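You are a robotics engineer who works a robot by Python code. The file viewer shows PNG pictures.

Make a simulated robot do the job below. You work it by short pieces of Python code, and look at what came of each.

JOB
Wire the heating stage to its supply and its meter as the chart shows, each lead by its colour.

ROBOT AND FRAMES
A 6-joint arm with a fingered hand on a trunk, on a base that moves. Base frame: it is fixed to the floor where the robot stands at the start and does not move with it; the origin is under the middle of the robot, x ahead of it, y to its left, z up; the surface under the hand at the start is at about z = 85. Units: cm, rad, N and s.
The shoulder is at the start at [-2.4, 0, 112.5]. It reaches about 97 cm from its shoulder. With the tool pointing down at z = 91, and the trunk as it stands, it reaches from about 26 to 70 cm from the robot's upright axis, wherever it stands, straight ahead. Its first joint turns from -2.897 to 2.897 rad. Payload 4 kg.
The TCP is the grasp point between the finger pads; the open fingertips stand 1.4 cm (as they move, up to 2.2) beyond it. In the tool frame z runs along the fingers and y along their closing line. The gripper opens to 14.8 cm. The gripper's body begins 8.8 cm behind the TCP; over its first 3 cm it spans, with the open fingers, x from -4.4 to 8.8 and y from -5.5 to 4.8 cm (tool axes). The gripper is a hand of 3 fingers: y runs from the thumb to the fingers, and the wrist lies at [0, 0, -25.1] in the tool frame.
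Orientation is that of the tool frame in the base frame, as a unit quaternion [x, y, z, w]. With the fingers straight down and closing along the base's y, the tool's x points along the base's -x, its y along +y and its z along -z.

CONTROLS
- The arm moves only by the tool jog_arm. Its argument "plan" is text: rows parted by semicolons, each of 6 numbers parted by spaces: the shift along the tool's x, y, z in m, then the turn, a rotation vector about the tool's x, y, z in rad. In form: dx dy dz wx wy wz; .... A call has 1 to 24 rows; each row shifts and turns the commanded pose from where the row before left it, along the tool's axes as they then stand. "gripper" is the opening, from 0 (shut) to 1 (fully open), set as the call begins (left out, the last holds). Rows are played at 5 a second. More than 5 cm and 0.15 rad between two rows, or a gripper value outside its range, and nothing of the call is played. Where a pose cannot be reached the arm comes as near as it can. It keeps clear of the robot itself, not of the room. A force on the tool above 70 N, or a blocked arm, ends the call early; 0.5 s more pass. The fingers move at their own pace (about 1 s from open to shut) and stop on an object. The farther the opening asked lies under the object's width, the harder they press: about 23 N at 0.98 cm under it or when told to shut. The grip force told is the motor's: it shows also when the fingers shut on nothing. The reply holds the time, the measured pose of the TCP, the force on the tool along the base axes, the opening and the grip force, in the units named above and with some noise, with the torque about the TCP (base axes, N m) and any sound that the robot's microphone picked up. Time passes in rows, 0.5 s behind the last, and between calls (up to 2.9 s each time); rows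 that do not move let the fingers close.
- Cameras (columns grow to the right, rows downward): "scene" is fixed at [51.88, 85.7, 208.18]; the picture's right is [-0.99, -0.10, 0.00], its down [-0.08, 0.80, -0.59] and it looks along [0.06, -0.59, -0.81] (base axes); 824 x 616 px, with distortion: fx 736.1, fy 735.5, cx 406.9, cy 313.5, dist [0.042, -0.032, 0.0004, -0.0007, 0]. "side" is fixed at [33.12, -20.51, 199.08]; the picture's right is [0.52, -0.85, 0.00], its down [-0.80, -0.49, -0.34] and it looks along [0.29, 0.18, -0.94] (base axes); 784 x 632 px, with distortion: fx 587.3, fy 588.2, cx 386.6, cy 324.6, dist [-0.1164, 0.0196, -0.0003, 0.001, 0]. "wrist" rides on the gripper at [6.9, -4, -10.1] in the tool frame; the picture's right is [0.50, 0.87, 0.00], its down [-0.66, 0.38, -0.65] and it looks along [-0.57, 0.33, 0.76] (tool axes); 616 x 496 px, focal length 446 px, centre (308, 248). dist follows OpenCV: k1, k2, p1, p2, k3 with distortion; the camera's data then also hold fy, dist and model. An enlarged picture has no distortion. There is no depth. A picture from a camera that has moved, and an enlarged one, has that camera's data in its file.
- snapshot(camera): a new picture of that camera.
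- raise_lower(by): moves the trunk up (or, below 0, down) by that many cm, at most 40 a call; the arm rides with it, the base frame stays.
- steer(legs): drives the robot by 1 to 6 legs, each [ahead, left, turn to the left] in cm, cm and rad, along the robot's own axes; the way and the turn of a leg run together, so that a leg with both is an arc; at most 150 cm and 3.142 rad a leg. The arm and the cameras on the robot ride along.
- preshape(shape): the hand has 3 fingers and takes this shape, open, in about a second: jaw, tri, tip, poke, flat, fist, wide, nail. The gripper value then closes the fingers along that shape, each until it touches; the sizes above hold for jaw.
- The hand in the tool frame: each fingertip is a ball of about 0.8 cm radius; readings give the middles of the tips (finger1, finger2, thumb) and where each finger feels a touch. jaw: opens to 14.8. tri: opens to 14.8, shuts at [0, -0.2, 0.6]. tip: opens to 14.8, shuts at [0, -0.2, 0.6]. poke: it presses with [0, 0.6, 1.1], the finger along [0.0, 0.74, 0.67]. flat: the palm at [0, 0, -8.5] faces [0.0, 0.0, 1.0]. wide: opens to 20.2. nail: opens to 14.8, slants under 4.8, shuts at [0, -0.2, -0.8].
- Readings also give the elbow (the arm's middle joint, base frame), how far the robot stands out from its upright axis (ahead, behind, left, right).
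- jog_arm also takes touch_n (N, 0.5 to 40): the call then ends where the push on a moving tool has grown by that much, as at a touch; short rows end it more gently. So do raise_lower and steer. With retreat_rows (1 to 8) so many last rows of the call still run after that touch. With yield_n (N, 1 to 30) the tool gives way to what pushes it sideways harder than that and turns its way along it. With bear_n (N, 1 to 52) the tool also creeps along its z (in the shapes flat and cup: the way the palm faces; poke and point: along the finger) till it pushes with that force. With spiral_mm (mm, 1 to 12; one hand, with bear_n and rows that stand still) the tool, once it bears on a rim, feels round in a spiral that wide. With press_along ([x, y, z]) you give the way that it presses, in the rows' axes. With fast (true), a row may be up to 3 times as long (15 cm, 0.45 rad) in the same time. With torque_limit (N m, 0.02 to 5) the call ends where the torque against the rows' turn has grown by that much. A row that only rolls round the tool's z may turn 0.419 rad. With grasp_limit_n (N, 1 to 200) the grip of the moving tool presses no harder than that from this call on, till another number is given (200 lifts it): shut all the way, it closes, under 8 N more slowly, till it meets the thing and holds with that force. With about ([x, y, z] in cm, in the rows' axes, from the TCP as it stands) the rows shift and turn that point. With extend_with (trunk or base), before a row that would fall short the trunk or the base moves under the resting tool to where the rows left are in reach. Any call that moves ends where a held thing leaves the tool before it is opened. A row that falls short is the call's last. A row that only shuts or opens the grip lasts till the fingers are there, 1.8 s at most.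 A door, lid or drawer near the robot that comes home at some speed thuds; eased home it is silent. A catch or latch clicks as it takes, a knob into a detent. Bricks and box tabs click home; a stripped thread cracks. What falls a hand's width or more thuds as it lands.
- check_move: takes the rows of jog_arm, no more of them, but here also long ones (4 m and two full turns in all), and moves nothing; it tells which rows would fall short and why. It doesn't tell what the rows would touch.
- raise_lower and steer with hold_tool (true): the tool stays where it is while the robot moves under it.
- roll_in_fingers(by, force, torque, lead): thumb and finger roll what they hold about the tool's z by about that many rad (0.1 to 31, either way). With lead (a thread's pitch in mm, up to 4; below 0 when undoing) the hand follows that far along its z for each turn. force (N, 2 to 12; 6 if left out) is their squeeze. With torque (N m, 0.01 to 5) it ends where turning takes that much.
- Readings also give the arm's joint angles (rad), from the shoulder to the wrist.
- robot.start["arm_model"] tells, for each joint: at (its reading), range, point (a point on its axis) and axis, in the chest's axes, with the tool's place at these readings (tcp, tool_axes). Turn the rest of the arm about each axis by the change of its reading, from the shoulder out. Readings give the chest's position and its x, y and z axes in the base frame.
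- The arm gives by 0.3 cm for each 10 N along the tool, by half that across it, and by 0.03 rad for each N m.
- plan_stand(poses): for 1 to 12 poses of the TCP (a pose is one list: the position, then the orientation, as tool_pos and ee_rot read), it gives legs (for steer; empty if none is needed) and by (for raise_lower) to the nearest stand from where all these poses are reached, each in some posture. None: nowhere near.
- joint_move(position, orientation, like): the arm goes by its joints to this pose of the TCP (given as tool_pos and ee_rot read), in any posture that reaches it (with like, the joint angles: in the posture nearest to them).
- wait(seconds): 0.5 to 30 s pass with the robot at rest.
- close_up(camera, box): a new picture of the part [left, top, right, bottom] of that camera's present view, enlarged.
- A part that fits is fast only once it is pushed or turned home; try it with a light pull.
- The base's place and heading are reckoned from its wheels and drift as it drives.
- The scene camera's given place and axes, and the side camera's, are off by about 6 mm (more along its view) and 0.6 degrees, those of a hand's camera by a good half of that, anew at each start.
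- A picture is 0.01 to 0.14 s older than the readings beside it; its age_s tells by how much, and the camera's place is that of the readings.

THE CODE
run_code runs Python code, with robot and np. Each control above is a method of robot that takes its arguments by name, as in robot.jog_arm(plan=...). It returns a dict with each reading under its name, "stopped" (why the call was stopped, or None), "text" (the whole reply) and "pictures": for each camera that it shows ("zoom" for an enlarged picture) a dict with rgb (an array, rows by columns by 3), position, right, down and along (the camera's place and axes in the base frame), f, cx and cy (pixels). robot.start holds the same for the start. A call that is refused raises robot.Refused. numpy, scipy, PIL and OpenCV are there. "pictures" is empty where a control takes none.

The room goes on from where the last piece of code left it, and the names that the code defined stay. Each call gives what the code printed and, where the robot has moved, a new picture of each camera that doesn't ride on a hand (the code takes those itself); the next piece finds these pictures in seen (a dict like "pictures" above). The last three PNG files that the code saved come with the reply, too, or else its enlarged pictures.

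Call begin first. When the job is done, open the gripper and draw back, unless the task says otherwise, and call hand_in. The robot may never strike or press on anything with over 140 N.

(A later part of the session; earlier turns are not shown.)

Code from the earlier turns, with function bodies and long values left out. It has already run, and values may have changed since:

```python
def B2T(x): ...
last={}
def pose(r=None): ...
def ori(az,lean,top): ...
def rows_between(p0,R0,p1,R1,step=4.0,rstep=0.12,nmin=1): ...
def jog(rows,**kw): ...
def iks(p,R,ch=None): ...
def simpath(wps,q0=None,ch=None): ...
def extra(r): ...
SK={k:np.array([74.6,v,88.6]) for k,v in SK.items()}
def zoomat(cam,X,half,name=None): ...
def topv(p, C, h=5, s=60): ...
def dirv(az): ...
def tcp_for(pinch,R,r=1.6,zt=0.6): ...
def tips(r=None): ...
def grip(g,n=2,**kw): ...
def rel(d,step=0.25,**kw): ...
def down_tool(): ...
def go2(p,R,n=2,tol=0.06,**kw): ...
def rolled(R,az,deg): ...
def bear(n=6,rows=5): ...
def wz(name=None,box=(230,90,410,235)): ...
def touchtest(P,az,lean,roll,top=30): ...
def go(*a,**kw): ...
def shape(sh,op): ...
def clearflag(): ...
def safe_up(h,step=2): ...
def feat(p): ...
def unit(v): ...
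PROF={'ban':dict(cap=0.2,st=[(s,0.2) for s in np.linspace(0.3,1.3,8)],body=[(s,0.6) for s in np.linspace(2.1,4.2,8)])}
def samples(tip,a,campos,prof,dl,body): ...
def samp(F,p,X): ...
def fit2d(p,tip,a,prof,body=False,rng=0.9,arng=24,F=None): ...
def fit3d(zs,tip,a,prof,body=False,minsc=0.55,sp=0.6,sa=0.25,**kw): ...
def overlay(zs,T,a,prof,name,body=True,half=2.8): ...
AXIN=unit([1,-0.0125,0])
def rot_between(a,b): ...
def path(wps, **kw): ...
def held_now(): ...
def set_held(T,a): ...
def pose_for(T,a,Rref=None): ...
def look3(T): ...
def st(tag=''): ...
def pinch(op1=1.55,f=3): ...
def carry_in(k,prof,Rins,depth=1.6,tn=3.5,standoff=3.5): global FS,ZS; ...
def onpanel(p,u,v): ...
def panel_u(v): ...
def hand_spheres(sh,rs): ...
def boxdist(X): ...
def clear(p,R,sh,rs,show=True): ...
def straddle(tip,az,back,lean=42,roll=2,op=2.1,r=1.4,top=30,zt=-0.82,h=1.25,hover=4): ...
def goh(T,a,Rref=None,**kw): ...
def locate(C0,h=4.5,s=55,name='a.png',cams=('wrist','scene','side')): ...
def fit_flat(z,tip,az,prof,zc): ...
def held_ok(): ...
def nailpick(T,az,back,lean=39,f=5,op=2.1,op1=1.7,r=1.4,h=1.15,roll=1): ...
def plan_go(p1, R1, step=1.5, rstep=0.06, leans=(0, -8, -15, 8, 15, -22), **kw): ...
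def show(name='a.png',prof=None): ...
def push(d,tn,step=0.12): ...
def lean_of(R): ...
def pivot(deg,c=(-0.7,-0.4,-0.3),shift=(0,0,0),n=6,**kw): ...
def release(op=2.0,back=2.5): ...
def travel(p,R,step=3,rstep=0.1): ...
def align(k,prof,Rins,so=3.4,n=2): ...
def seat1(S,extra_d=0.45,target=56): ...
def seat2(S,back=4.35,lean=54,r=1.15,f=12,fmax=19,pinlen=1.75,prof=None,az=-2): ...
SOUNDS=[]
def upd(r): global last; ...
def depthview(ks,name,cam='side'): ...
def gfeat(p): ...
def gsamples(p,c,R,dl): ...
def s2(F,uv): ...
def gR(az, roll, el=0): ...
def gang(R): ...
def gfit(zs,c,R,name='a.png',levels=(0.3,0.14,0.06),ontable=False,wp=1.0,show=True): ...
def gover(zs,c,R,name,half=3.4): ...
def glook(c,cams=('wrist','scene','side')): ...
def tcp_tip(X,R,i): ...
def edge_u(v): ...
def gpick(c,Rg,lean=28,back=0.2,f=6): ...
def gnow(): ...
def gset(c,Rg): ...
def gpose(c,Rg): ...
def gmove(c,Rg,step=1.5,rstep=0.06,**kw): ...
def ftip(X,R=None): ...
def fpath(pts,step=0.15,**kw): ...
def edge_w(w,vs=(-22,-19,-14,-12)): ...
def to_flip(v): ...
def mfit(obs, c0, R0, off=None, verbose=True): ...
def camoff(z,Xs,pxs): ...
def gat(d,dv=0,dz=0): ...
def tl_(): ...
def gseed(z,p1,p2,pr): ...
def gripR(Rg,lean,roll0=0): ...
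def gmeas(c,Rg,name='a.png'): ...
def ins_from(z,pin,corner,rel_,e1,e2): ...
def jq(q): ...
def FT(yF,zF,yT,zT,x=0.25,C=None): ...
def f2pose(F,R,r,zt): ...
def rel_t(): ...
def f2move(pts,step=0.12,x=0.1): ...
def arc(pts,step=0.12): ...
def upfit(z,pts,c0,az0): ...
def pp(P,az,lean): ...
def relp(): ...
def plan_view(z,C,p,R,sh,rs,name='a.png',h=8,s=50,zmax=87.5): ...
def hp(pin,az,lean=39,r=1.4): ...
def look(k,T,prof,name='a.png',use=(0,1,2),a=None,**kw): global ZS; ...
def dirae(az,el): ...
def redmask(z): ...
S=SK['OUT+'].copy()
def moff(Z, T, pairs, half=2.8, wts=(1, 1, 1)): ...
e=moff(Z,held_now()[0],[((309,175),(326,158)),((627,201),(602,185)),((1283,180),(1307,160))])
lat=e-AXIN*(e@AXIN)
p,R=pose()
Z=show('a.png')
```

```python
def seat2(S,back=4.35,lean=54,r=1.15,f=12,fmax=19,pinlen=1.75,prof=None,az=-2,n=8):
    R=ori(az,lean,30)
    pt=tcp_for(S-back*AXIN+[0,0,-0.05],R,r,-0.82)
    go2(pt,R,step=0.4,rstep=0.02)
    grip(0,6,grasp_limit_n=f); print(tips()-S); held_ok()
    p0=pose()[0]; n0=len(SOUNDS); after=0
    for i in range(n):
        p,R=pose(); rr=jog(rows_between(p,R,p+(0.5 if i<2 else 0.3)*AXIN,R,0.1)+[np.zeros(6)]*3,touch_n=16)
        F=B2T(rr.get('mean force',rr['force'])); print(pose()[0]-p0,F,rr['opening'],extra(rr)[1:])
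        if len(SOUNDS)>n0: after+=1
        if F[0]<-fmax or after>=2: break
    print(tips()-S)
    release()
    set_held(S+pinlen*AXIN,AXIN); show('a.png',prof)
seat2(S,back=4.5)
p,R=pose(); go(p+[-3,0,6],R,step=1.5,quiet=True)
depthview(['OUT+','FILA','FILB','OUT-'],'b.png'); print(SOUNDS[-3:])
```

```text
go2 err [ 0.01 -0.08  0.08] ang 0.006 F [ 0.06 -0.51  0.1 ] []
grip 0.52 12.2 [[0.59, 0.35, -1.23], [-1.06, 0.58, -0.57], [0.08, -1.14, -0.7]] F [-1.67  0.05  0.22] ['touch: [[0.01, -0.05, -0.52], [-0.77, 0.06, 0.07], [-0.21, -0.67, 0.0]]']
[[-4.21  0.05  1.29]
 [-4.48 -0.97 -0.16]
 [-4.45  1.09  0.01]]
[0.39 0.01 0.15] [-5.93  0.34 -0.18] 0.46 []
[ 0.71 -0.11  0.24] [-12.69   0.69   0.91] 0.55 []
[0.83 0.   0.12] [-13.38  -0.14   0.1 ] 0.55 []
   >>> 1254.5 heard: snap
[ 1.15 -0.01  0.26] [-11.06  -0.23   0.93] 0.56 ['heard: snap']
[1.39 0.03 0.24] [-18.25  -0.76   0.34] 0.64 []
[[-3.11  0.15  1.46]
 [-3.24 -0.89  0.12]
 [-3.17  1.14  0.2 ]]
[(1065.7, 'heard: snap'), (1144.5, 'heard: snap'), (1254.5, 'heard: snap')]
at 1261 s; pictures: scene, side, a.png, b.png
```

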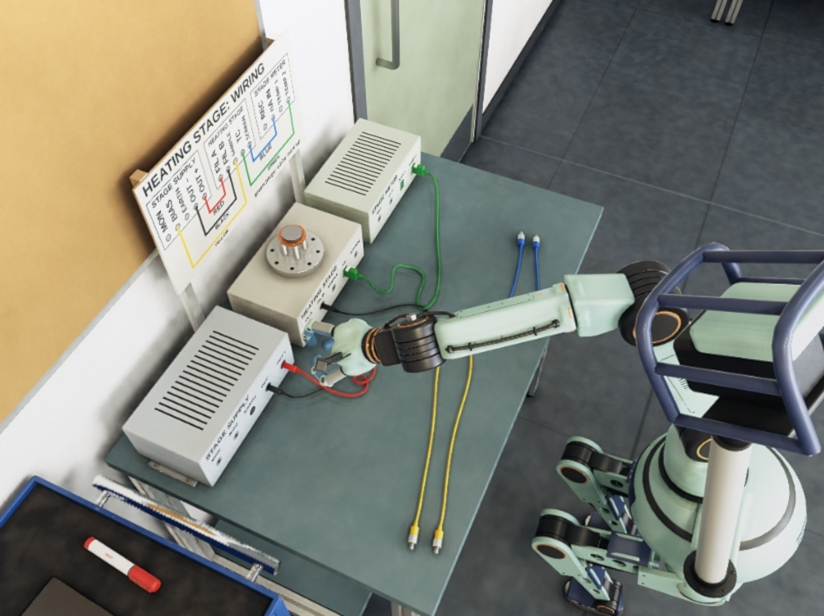

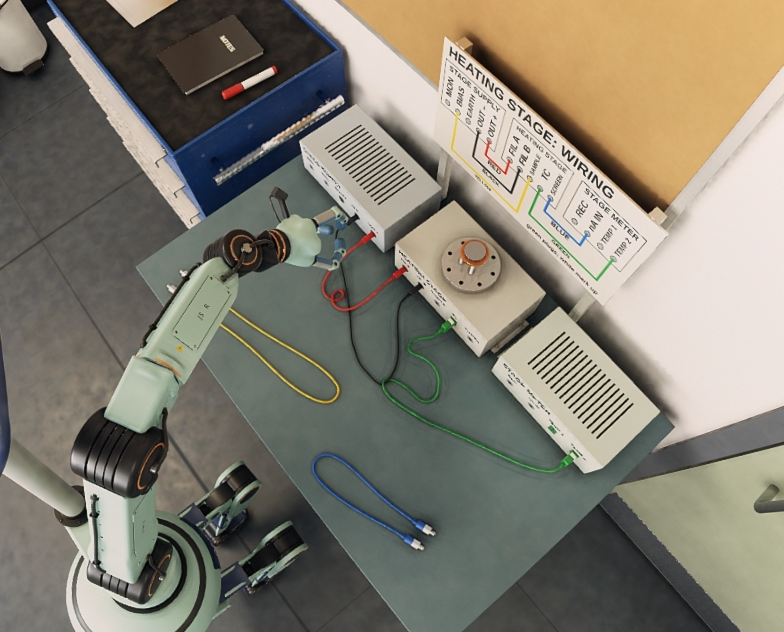

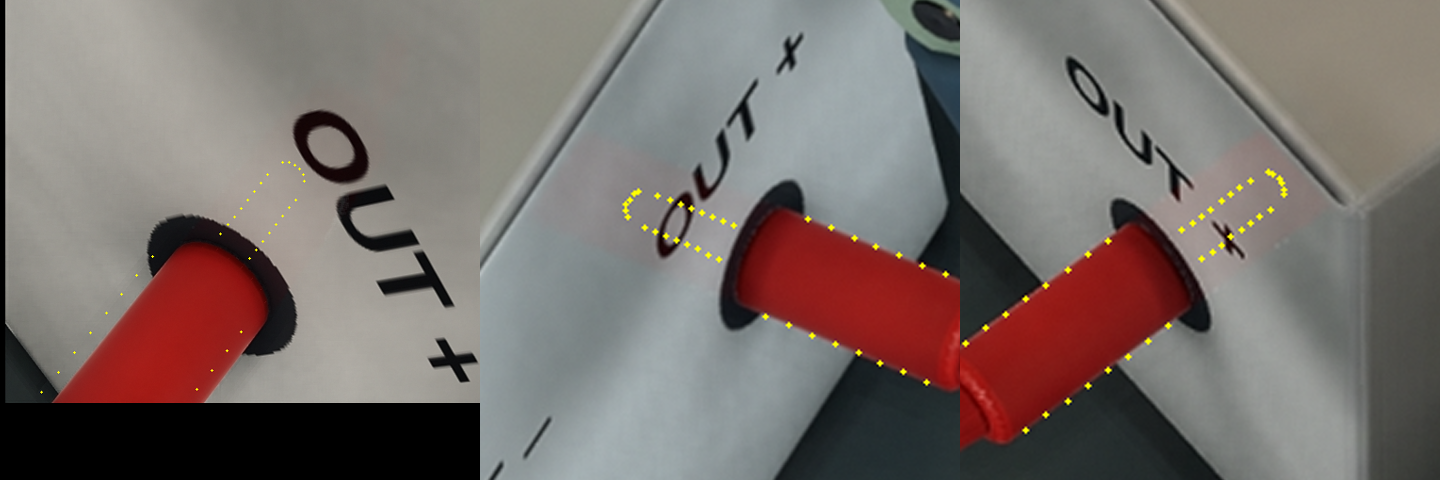

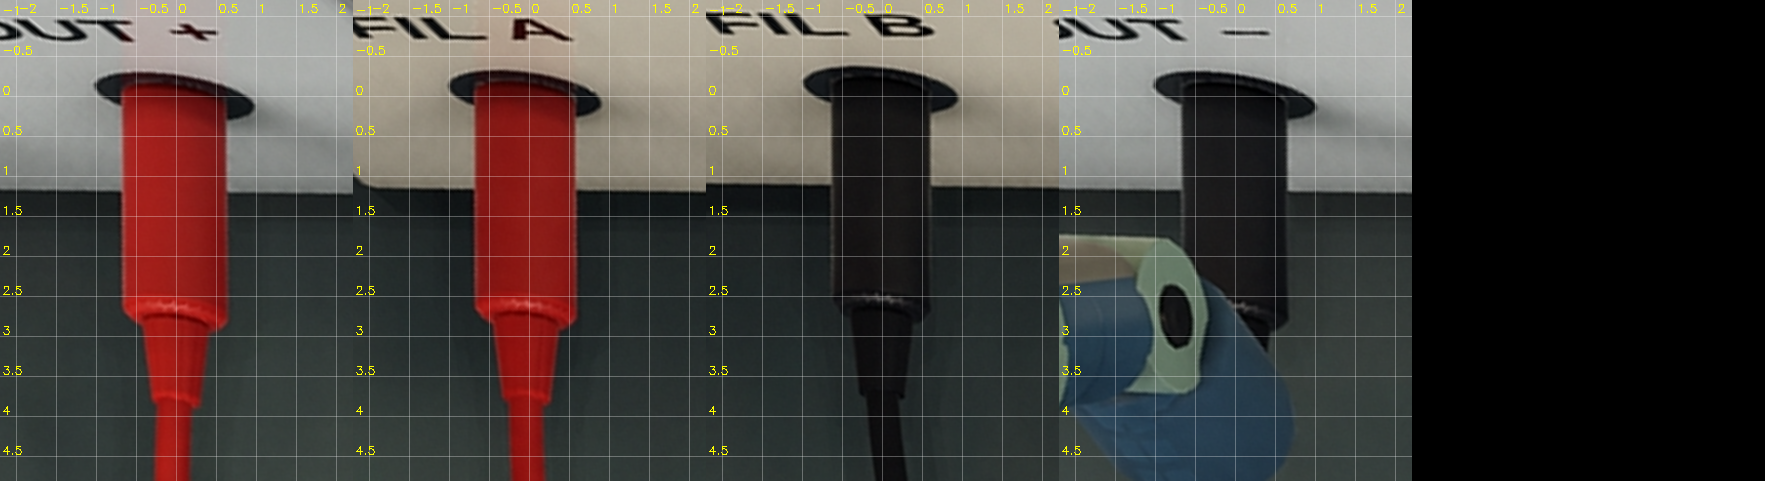

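```python
for pin,az_,L in [([39.8,55,86],103,39),([35.5,54.5,86],103,39),([35.5,54.5,86],103,25),([72,55.6,88.9],0,39),([72.5,55.6,88.9],0,56),([72.5,55.6,88.9],0,68),([72,18.5,88.9],0,56),([72,18.5,88.9],0,48),([72,8.5,88.9],0,56),([72,-8.9,88.9],0,56)]:
    print(pin,az_,L,[(q.round(2),ok) for q,ok in iks(*hp(pin,az_,L))])
wps=[hp([55,48,100],40,39),hp([38,55,93],103,30)]
ok,qs=simpath(wps); print(ok,np.abs(np.diff(qs,axis=0)).max(),qs.min(0),qs.max(0))
```

```text
[39.8, 55, 86] 103 39 [(array([-0.54,  0.22,  0.  ,  1.66, -2.48, -0.96,  2.55]), True), (array([-0.54,  0.22,  0.  ,  1.66,  0.66,  0.96, -0.59]), True)]
[35.5, 54.5, 86] 103 39 [(array([-0.59,  0.13,  0.  ,  1.81, -2.46, -0.88,  2.54]), True), (array([-0.59,  0.13,  0.  ,  1.81,  0.68,  0.89, -0.6 ]), True)]
[35.5, 54.5, 86] 103 25 [(array([-0.7 ,  0.16,  0.  ,  1.7 , -2.84, -0.93,  2.91]), False), (array([-0.7 ,  0.16,  0.  ,  1.7 ,  0.3 ,  0.93, -0.23]), True)]
[72, 55.6, 88.9] 0 39 [(array([-0.63,  0.98,  0.  ,  0.2 ,  2.63, -1.18, -1.46]), False), (array([-0.63,  0.98,  0.  ,  0.2 , -0.51,  1.18,  1.68]), False)]
[72.5, 55.6, 88.9] 0 56 [(array([-0.66,  0.72,  0.  ,  0.87,  2.09, -0.72, -0.9 ]), True), (array([-0.66,  0.72,  0.  ,  0.87, -1.05,  0.72,  2.24]), True)]
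[72.5, 55.6, 88.9] 0 68 [(array([-0.68,  0.68,  0.  ,  1.08,  1.55, -0.67, -0.37]), True), (array([-0.68,  0.68,  0.  ,  1.08, -1.59,  0.67,  2.77]), True)]
[72, 18.5, 88.9] 0 56 [(array([-0.03,  0.29,  0.  ,  1.57,  2.85, -0.06, -1.78]), False), (array([-0.03,  0.29,  0.  ,  1.57, -0.29,  0.06,  1.36]), True)]
[72, 18.5, 88.9] 0 48 [(array([-0.03,  0.32,  0.  ,  1.44,  3.1 , -0.3 , -2.03]), False), (array([-0.03,  0.32,  0.  ,  1.44, -0.04,  0.3 ,  1.11]), True)]
[72, 8.5, 88.9] 0 56 [(array([ 0.18,  0.31,  0.  ,  1.55, -1.95, -0.19,  2.96]), True), (array([ 0.18,  0.31,  0.  ,  1.55,  1.19,  0.19, -0.18]), True)]
[72, -8.9, 88.9] 0 56 [(array([ 0.49,  0.47,  0.  ,  1.3 , -1.93, -0.51,  2.86]), True), (array([ 0.49,  0.47,  0.  ,  1.3 ,  1.21,  0.51, -0.28]), True)]
True 0.0610889065246214 [-0.66  0.08  0.    1.41 -0.96  0.56 -0.26] [-0.52  0.2   0.    1.53  0.38  1.1   2.14]
at 1261 s; pictures: none, as the robot has not moved
```

```python
grip(8/14.8,4,grasp_limit_n=200)
for w_ in wps: go(w_[0],w_[1],step=3,rstep=0.1,quiet=True)
zz=locate([37,57.5,85.75],h=5,s=50)
zoomat('wrist',[39,58,85.7],3.5,'b.png'); zoomat('wrist',[35,57,85.7],3.5,'c.png')
```

```text
grip 8.05 0.0 [[4.15, 2.36, 0.6], [-4.15, 2.33, 0.63], [-0.03, -4.81, 0.59]] F [-0.04 -0.03  0.07] []
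at 1268 s; pictures: scene, side, a.png, b.png, c.png
```

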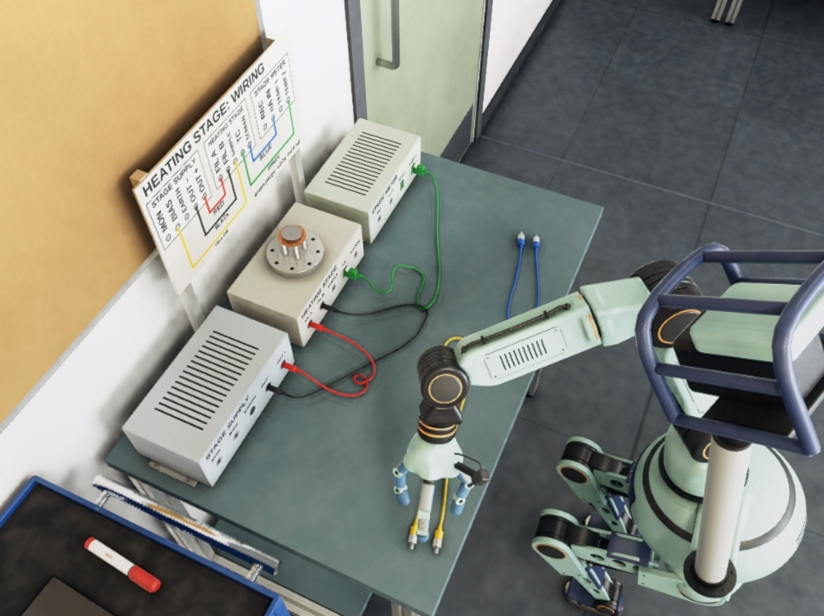

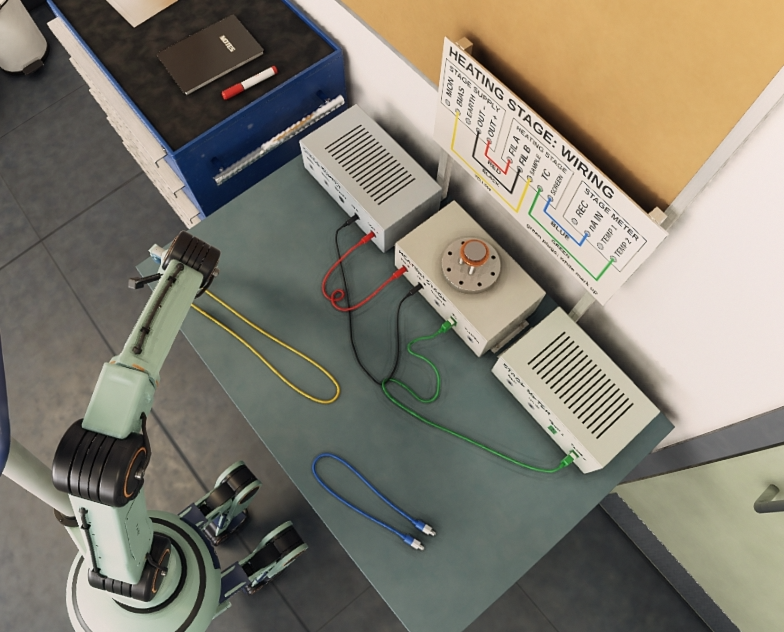

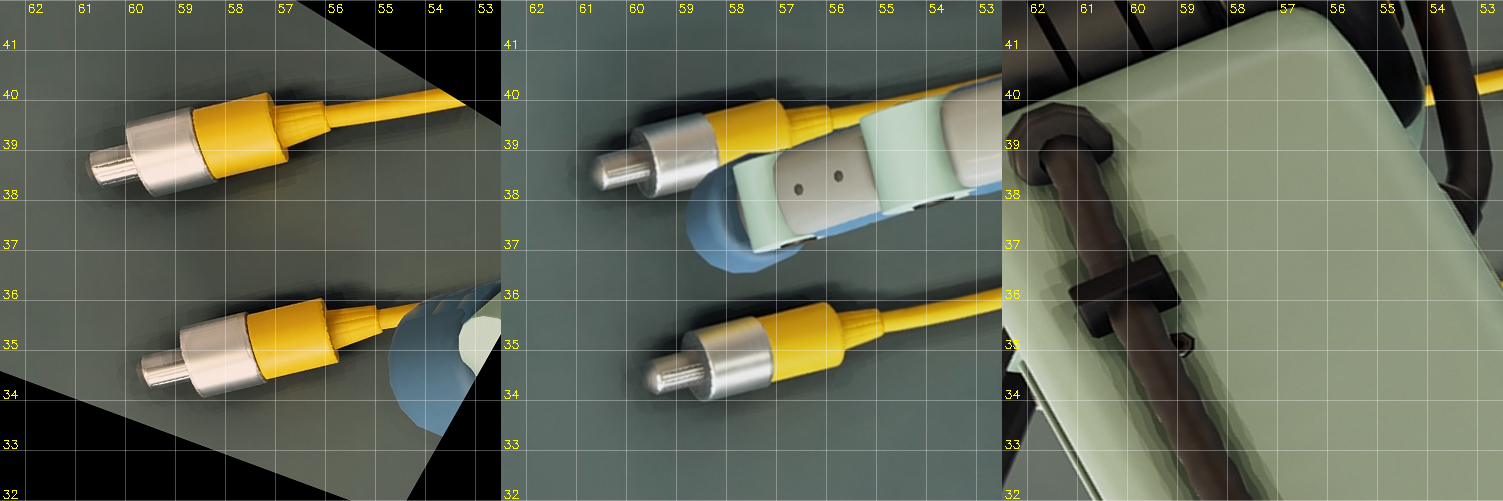

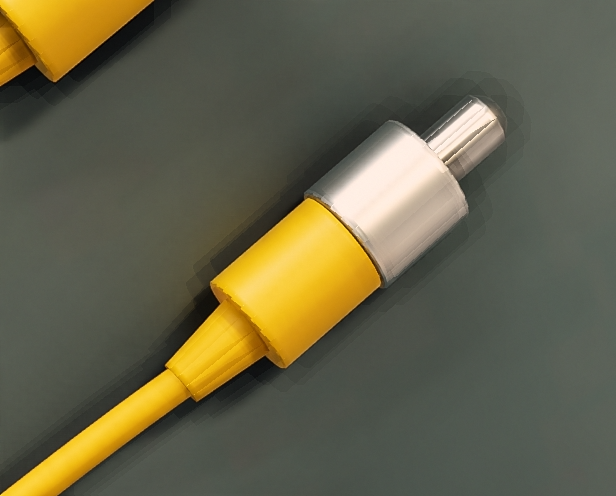

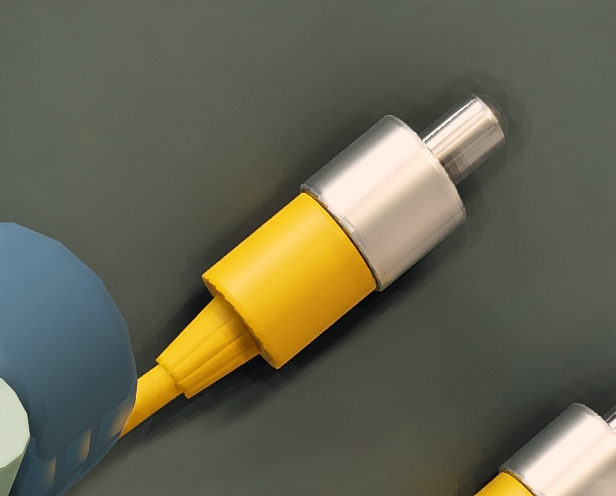

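```python
PROF['cx']={'cap':0.3,'st':[(x,0.36) for x in np.linspace(0.3,0.85,5)],'body':[(x,0.76) for x in np.linspace(1.25,2.3,5)]+[(x,0.71) for x in np.linspace(2.6,3.7,4)]}
def onefinger(az,lean=20,top=-30): return ori(az,lean,top)
def fpush(A,B,az,z=85.95,lean=20,top=-30):
    R=ori(az,lean,top); ft=np.array(last['fingertips']); i=int(np.argmin((ft@R.T)[:,2])); f=ft[i]
    A=np.array([A[0],A[1],z]); B=np.array([B[0],B[1],z])
    ok,qs=simpath([(A-R@f+[0,0,4],R),(A-R@f,R),(B-R@f,R)]); print(i,ok,qs[-1]); assert ok
    go(A-R@f+[0,0,4],R,step=2,rstep=0.12,quiet=True); go2(A-R@f+[0,0,1.8],R,step=1)
    path([(A-R@f,R,0.2,1)],touch_n=3); print(tips()[i],tl_(),last['stopped'])
    path([(B-R@f,R,0.35,1)],touch_n=5); print(tips()[i],tl_(),last['stopped'])
    p,R=pose(); path([(p-0.4*unit(B-A),R,0.4,1),(p-0.4*unit(B-A)+[0,0,5],R,1.2,1)])
A=np.array([37.2,57.7]); fpush(A,A+6.5*dirv(13)[:2],103)
zz=locate([40,58,85.75],h=7,s=36)
```

```text
1 True [-0.77  0.45  0.    1.14  0.14  1.2   1.  ]
go2 err [ 0.01  0.12 -0.06] ang 0.006 F [0.44 0.89 0.4 ] []
[37.23 57.57 86.14] [] None
[43.46 59.2  85.87] [] None
at 1280 s; pictures: scene, side, a.png
```

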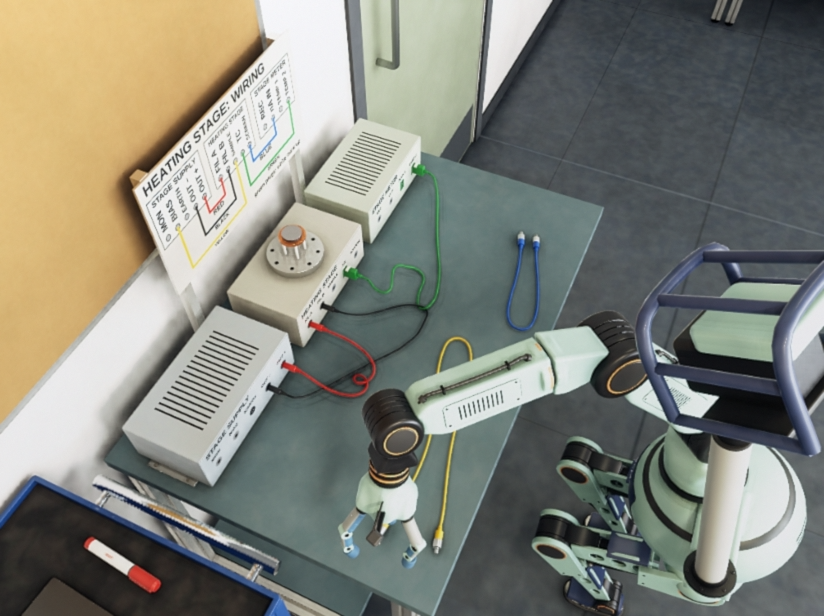

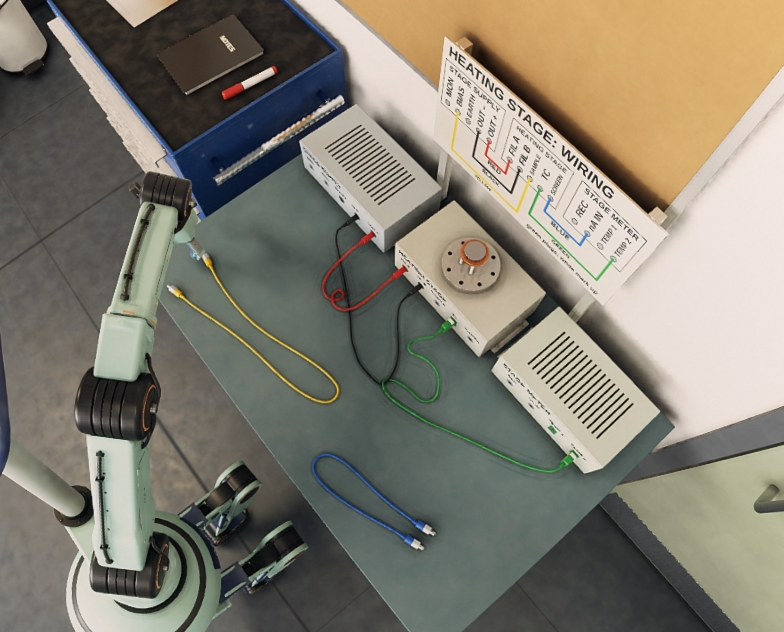

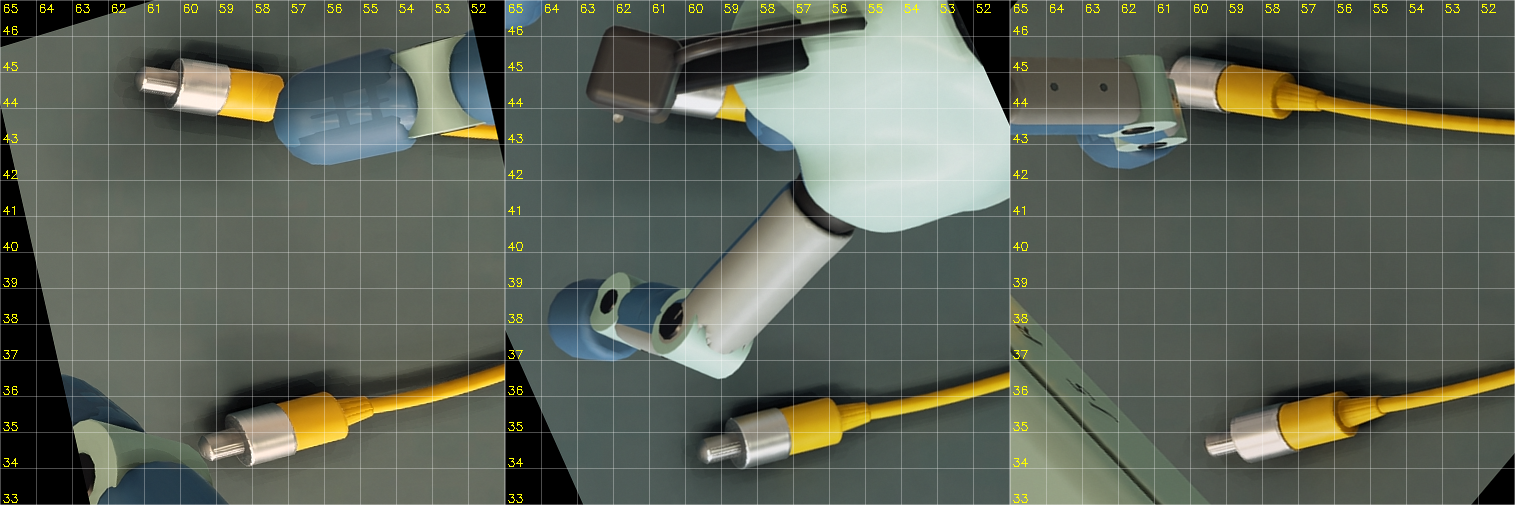

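```python
wps=[hp([46,45,102],60,30),hp([48,20,104],0,25),(np.array([45,-5,100.]),ori(-55,22,70)),(np.array([43.5,-15,94.]),ori(-73,20,90))]
ok,qs=simpath(wps); print(ok,np.abs(np.diff(qs,axis=0)).max(),qs.min(0),qs.max(0))
if not ok or qs[:,1].min()<-0.25:
    wps=[hp([50,45,102],60,25),hp([54,20,102],0,22),(np.array([50,-5,100.]),ori(-55,20,70)),(np.array([43.5,-15,94.]),ori(-73,20,90))]
    ok,qs=simpath(wps); print(ok,np.abs(np.diff(qs,axis=0)).max(),qs.min(0),qs.max(0))
assert ok
for w_ in wps: go(w_[0],w_[1],step=3.5,rstep=0.12,quiet=True)
zz=locate([43,-12.5,85.75],h=5,s=50)
```

```text
True 0.04362838335286218 [-0.8  -0.21  0.    1.04 -0.11  1.02  0.41] [0.61 0.43 0.   1.61 0.2  1.31 1.15]
at 1287 s; pictures: scene, side, a.png
```

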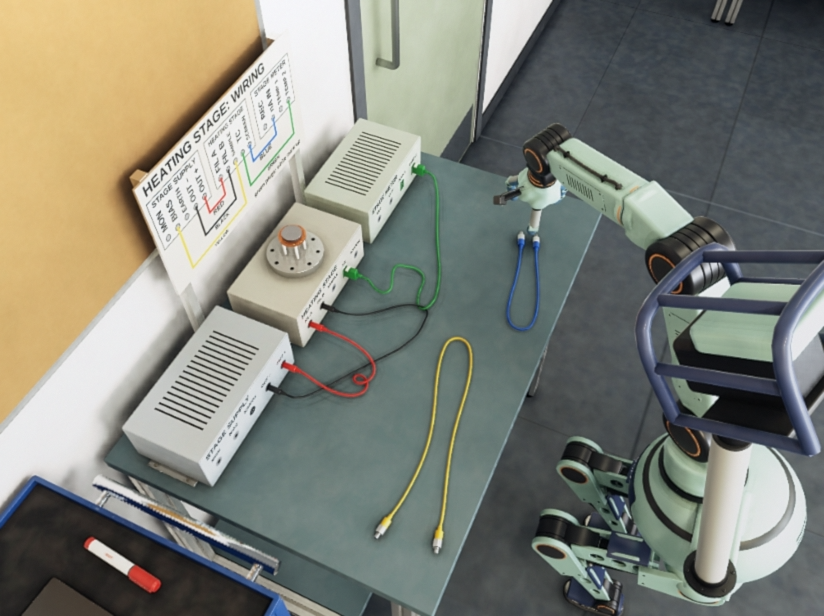

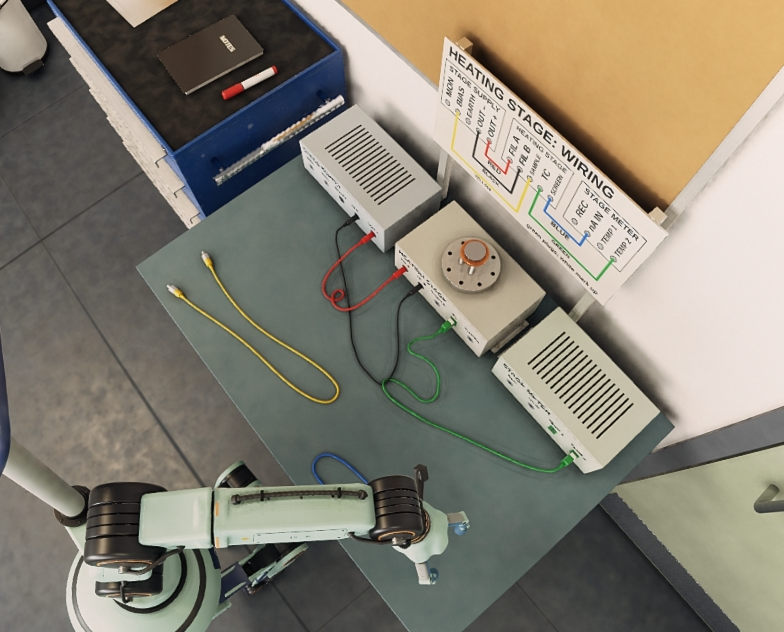

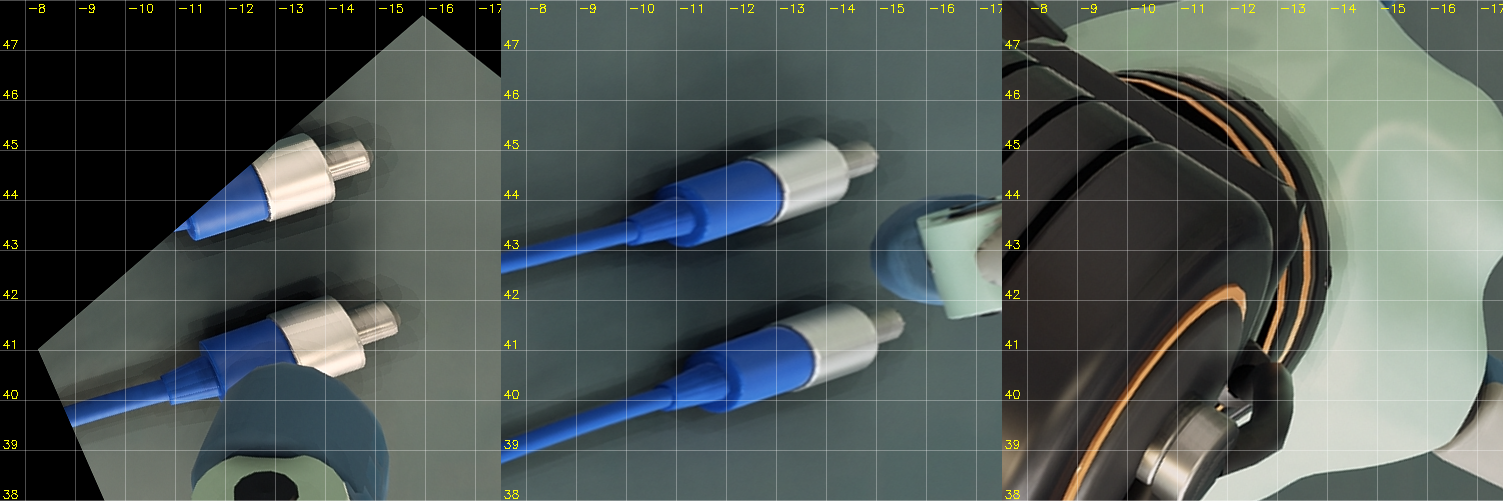

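```python
A=np.array([42.5,-12.1]); fpush(A,A+7*dirv(17)[:2],-73,top=90)
Rv=ori(-62,30,30); go(tcp_for([50,-10,92.5],Rv,1.4,-0.82),Rv,step=2,rstep=0.12,quiet=True)
zz=locate([49,-11,85.75],h=5,s=50)
```

```text
2 True [ 0.5   0.26  0.    1.4  -0.16  1.02  0.87]
go2 err [0.01 0.04 0.02] ang 0.003 F [ 0.89 -0.76 -0.3 ] []
[ 42.47 -12.12  85.92] [] None
[ 49.17 -10.05  86.  ] [] None
at 1301 s; pictures: scene, side, a.png
```

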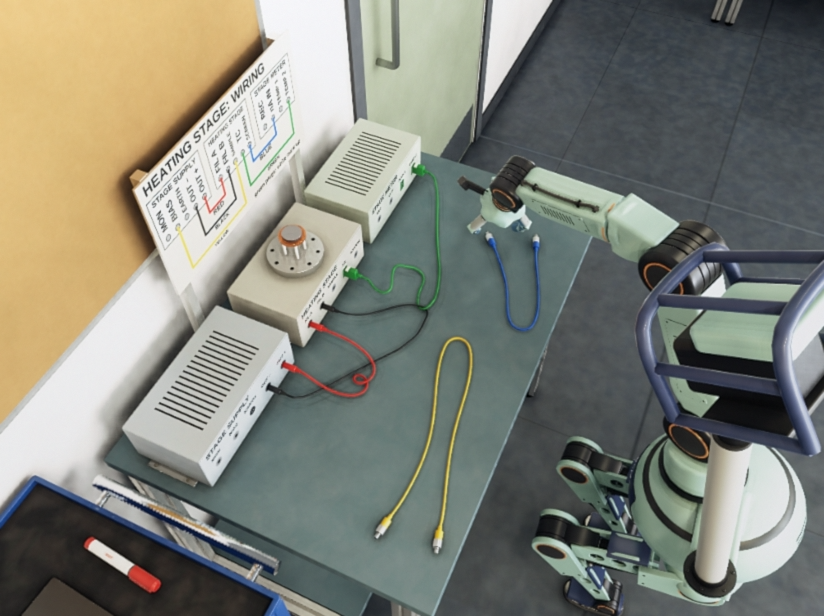

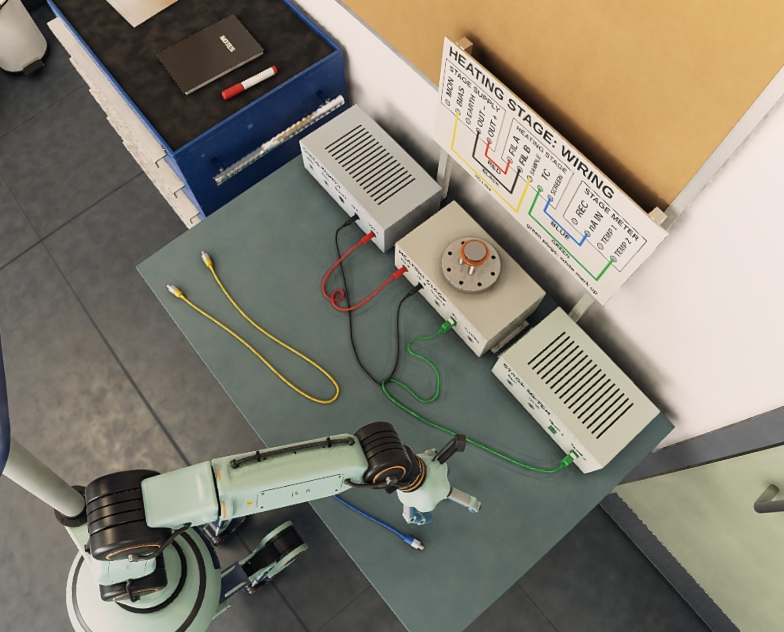

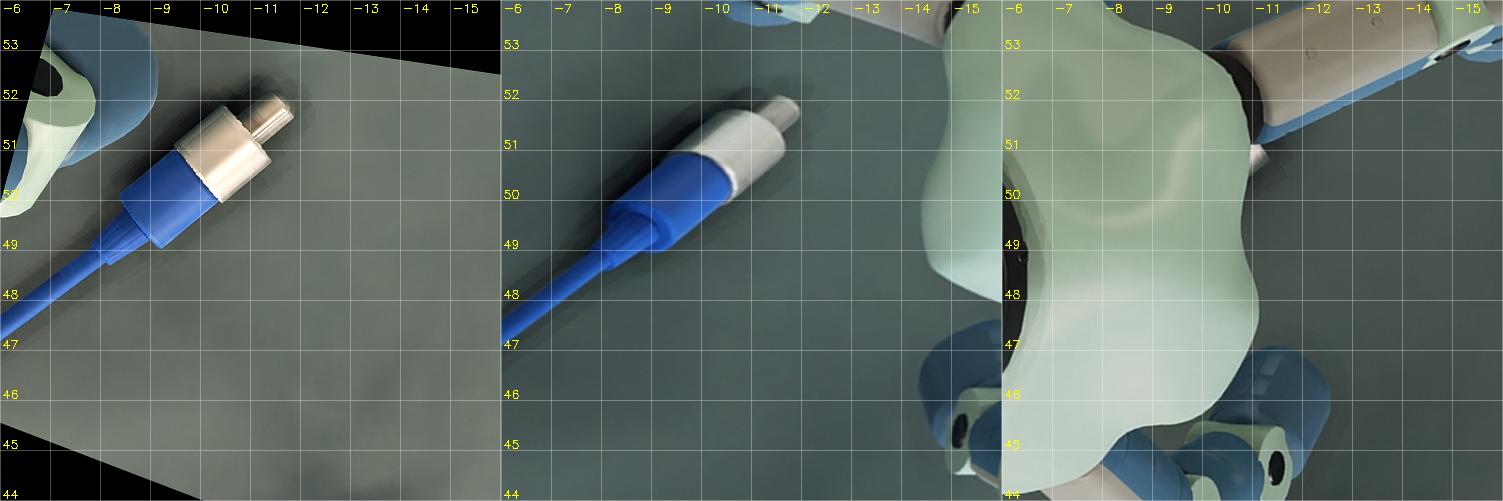

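```python
T,az=fit_flat(zz[0],(52.0,-11.85),-49,PROF['cx'],85.76)
overlay(zz,T,dirv(az),PROF['cx'],'b.png')
S=SK['nA'].copy()
grip(2.5/14.8,6,grasp_limit_n=200)
nailpick(T,az,3.45,lean=43,op=2.5,op1=2.05,r=1.55,h=1.25)
Z=show('a.png',PROF['cx'])
```

```text
flat [ 51.9  -11.8   85.76] az -56.5 score 0.49
grip 2.47 0.1 [[1.76, 0.97, -0.84], [-1.8, 1.12, -0.72], [0.03, -2.06, -0.76]] F [ 0.17  0.06 -0.08] []
clear box 18.44 cam table -0.14 f20
go2 err [-0.09 -0.08  0.18] ang 0.008 F [0.38 0.44 0.3 ] []
STOP stopped in row 11: the force on the tool changed by as much as was asked; the commanded pose now lies on the row's line, as far along as the tool got
[[ 50.89 -10.5    3.23]
 [ 48.25  -9.66   1.09]
 [ 51.05  -7.8    1.24]] ['touch: [-, [-4.11, 1.77, -0.84], [-0.48, -4.33, -0.93]]']
bear [50.55 -9.84 86.12] [[1.47, 0.88, -0.83], [-1.52, 0.91, -0.87], [-0.06, -1.87, -0.83]] [87.89 86.16 86.07] [ 0.15 -0.46  4.64] 0.2 ['touch: [-, [-3.78, 1.73, -0.86], [-0.5, -4.14, -0.8]]']
grip 0.9 4.8 [[0.66, 0.4, -0.97], [-1.22, 0.87, -0.83], [-0.06, -1.37, -0.87]] F [-0.22  0.01  3.74] ['touch: [[0.13, 0.07, -0.3], [-1.0, 0.17, -0.18], [-0.51, -0.91, -0.1]]']
lifted t 1315.1 tip [ 51.87 -11.95  89.31] op 0.89 3.7 F [ 0.76 -0.69 -1.1 ] [[0.1, 0.11, -0.16], [-0.94, 0.26, -0.22], [-0.51, -0.87, -0.05]] None
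[[0.62, 0.44, -0.84], [-1.26, 0.8, -0.86], [-0.06, -1.37, -0.87]]
at 1315 s; pictures: scene, side, b.png, a.png
```

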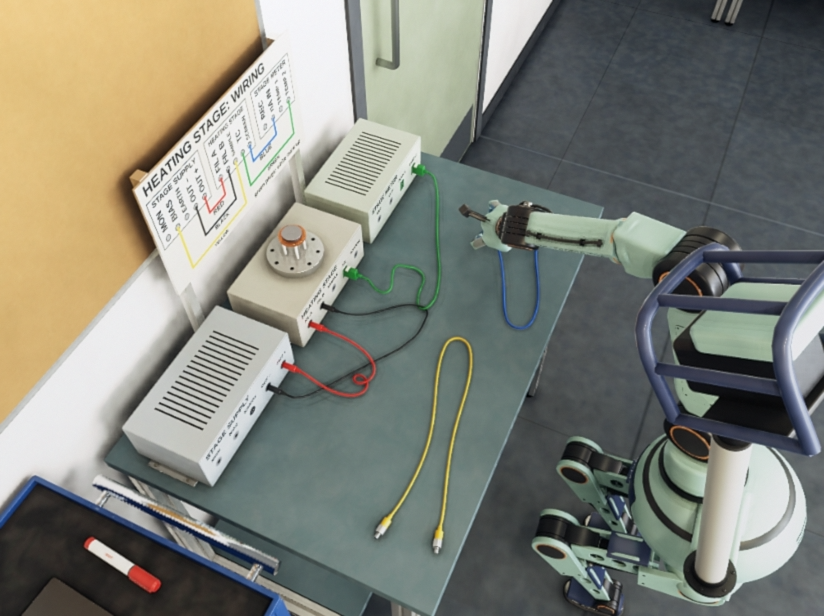

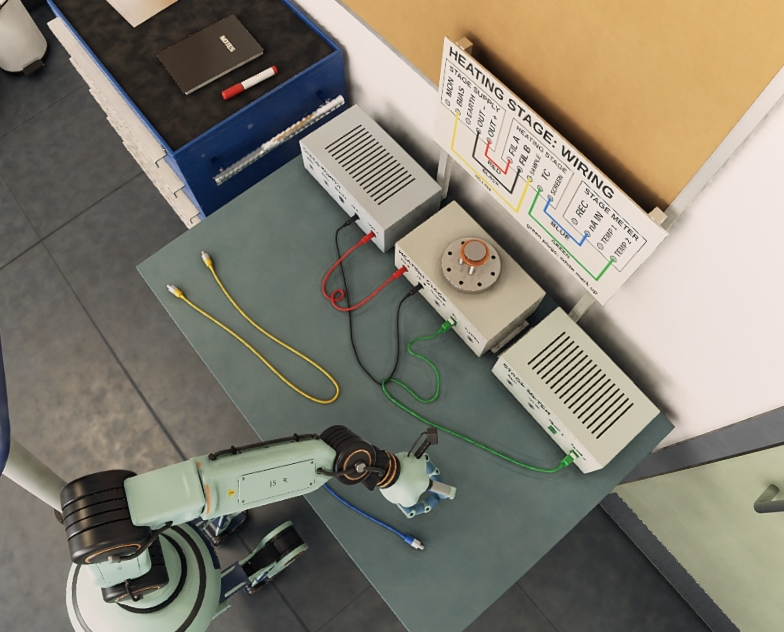

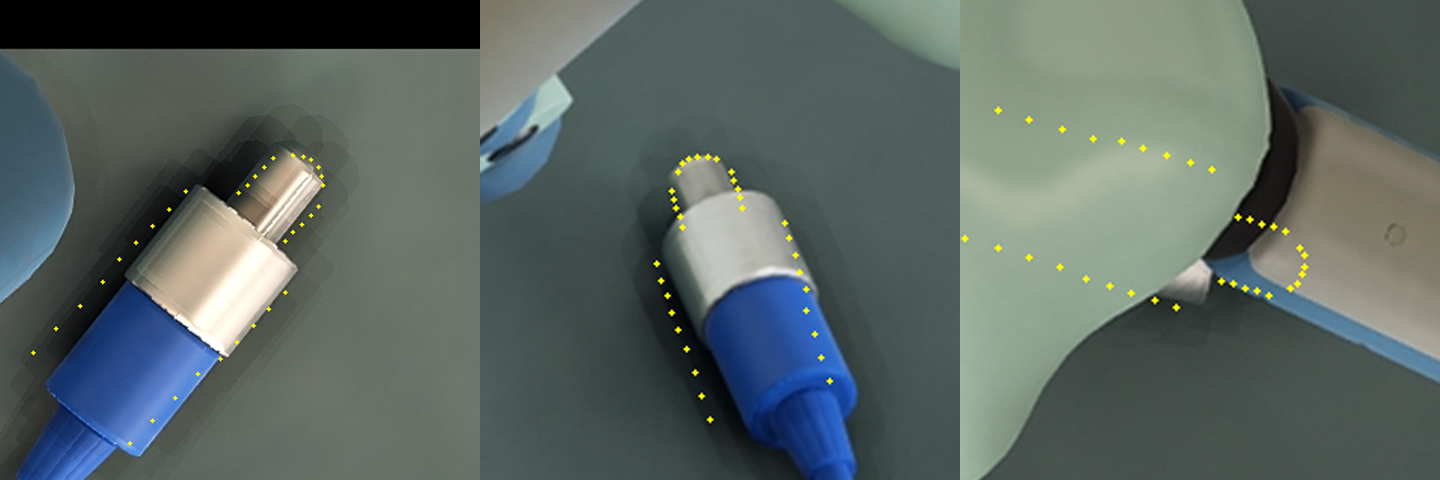

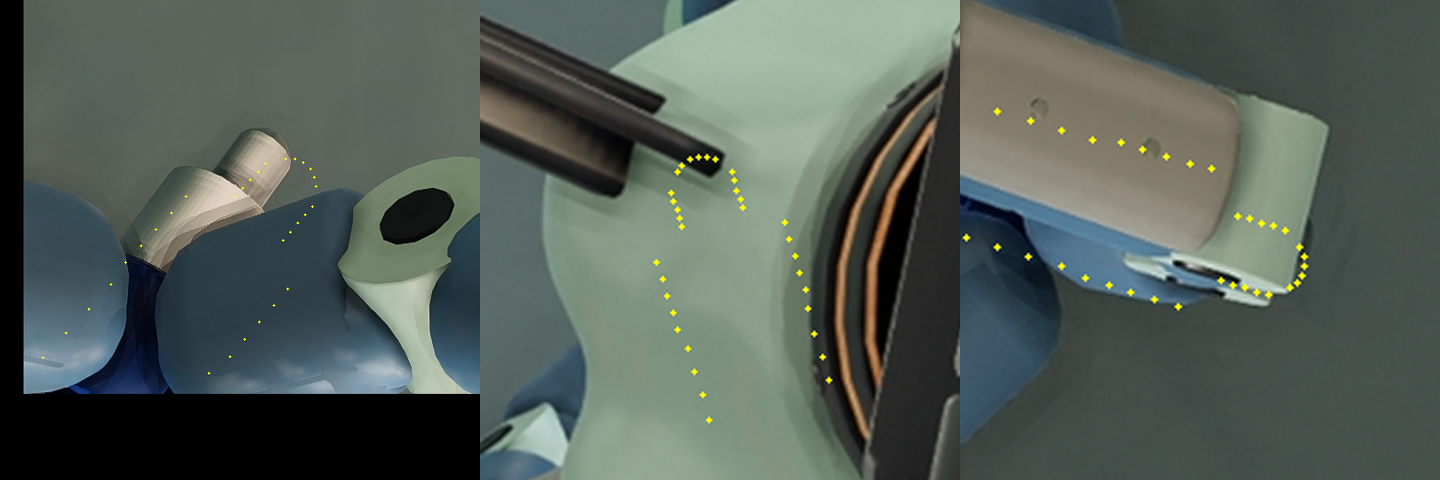

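```python
p,R=pose(); pt,Rt=pose_for(S-3.0*AXIN,AXIN,ori(-4,48,30)); print(lean_of(Rt))
wps=[hp([58,-9,91.5],-30,45),(pt,Rt)]
ok,qs=simpath(wps); print(ok,np.abs(np.diff(qs,axis=0)).max(),qs[-1]); assert ok
path([(w[0],w[1],1.5,0.08) for w in wps]); st('carried')
Z=show('a.png',PROF['cx']); TA=held_now()
zoomat('wrist',S-1.5*AXIN,4.5,'b.png')
```

```text
42.853490636013504
True 0.10404150047761407 [0.5  0.41 0.   1.26 0.7  0.65 0.18]
carried t 1318.1 tip [71.49 -8.86 88.75] op 0.89 3.5 F [-0.06  0.51  0.1 ] [[0.17, 0.13, -0.19], [-1.03, 0.17, -0.19], [-0.44, -0.97, -0.28]] None
at 1318 s; pictures: scene, side, a.png, b.png
```

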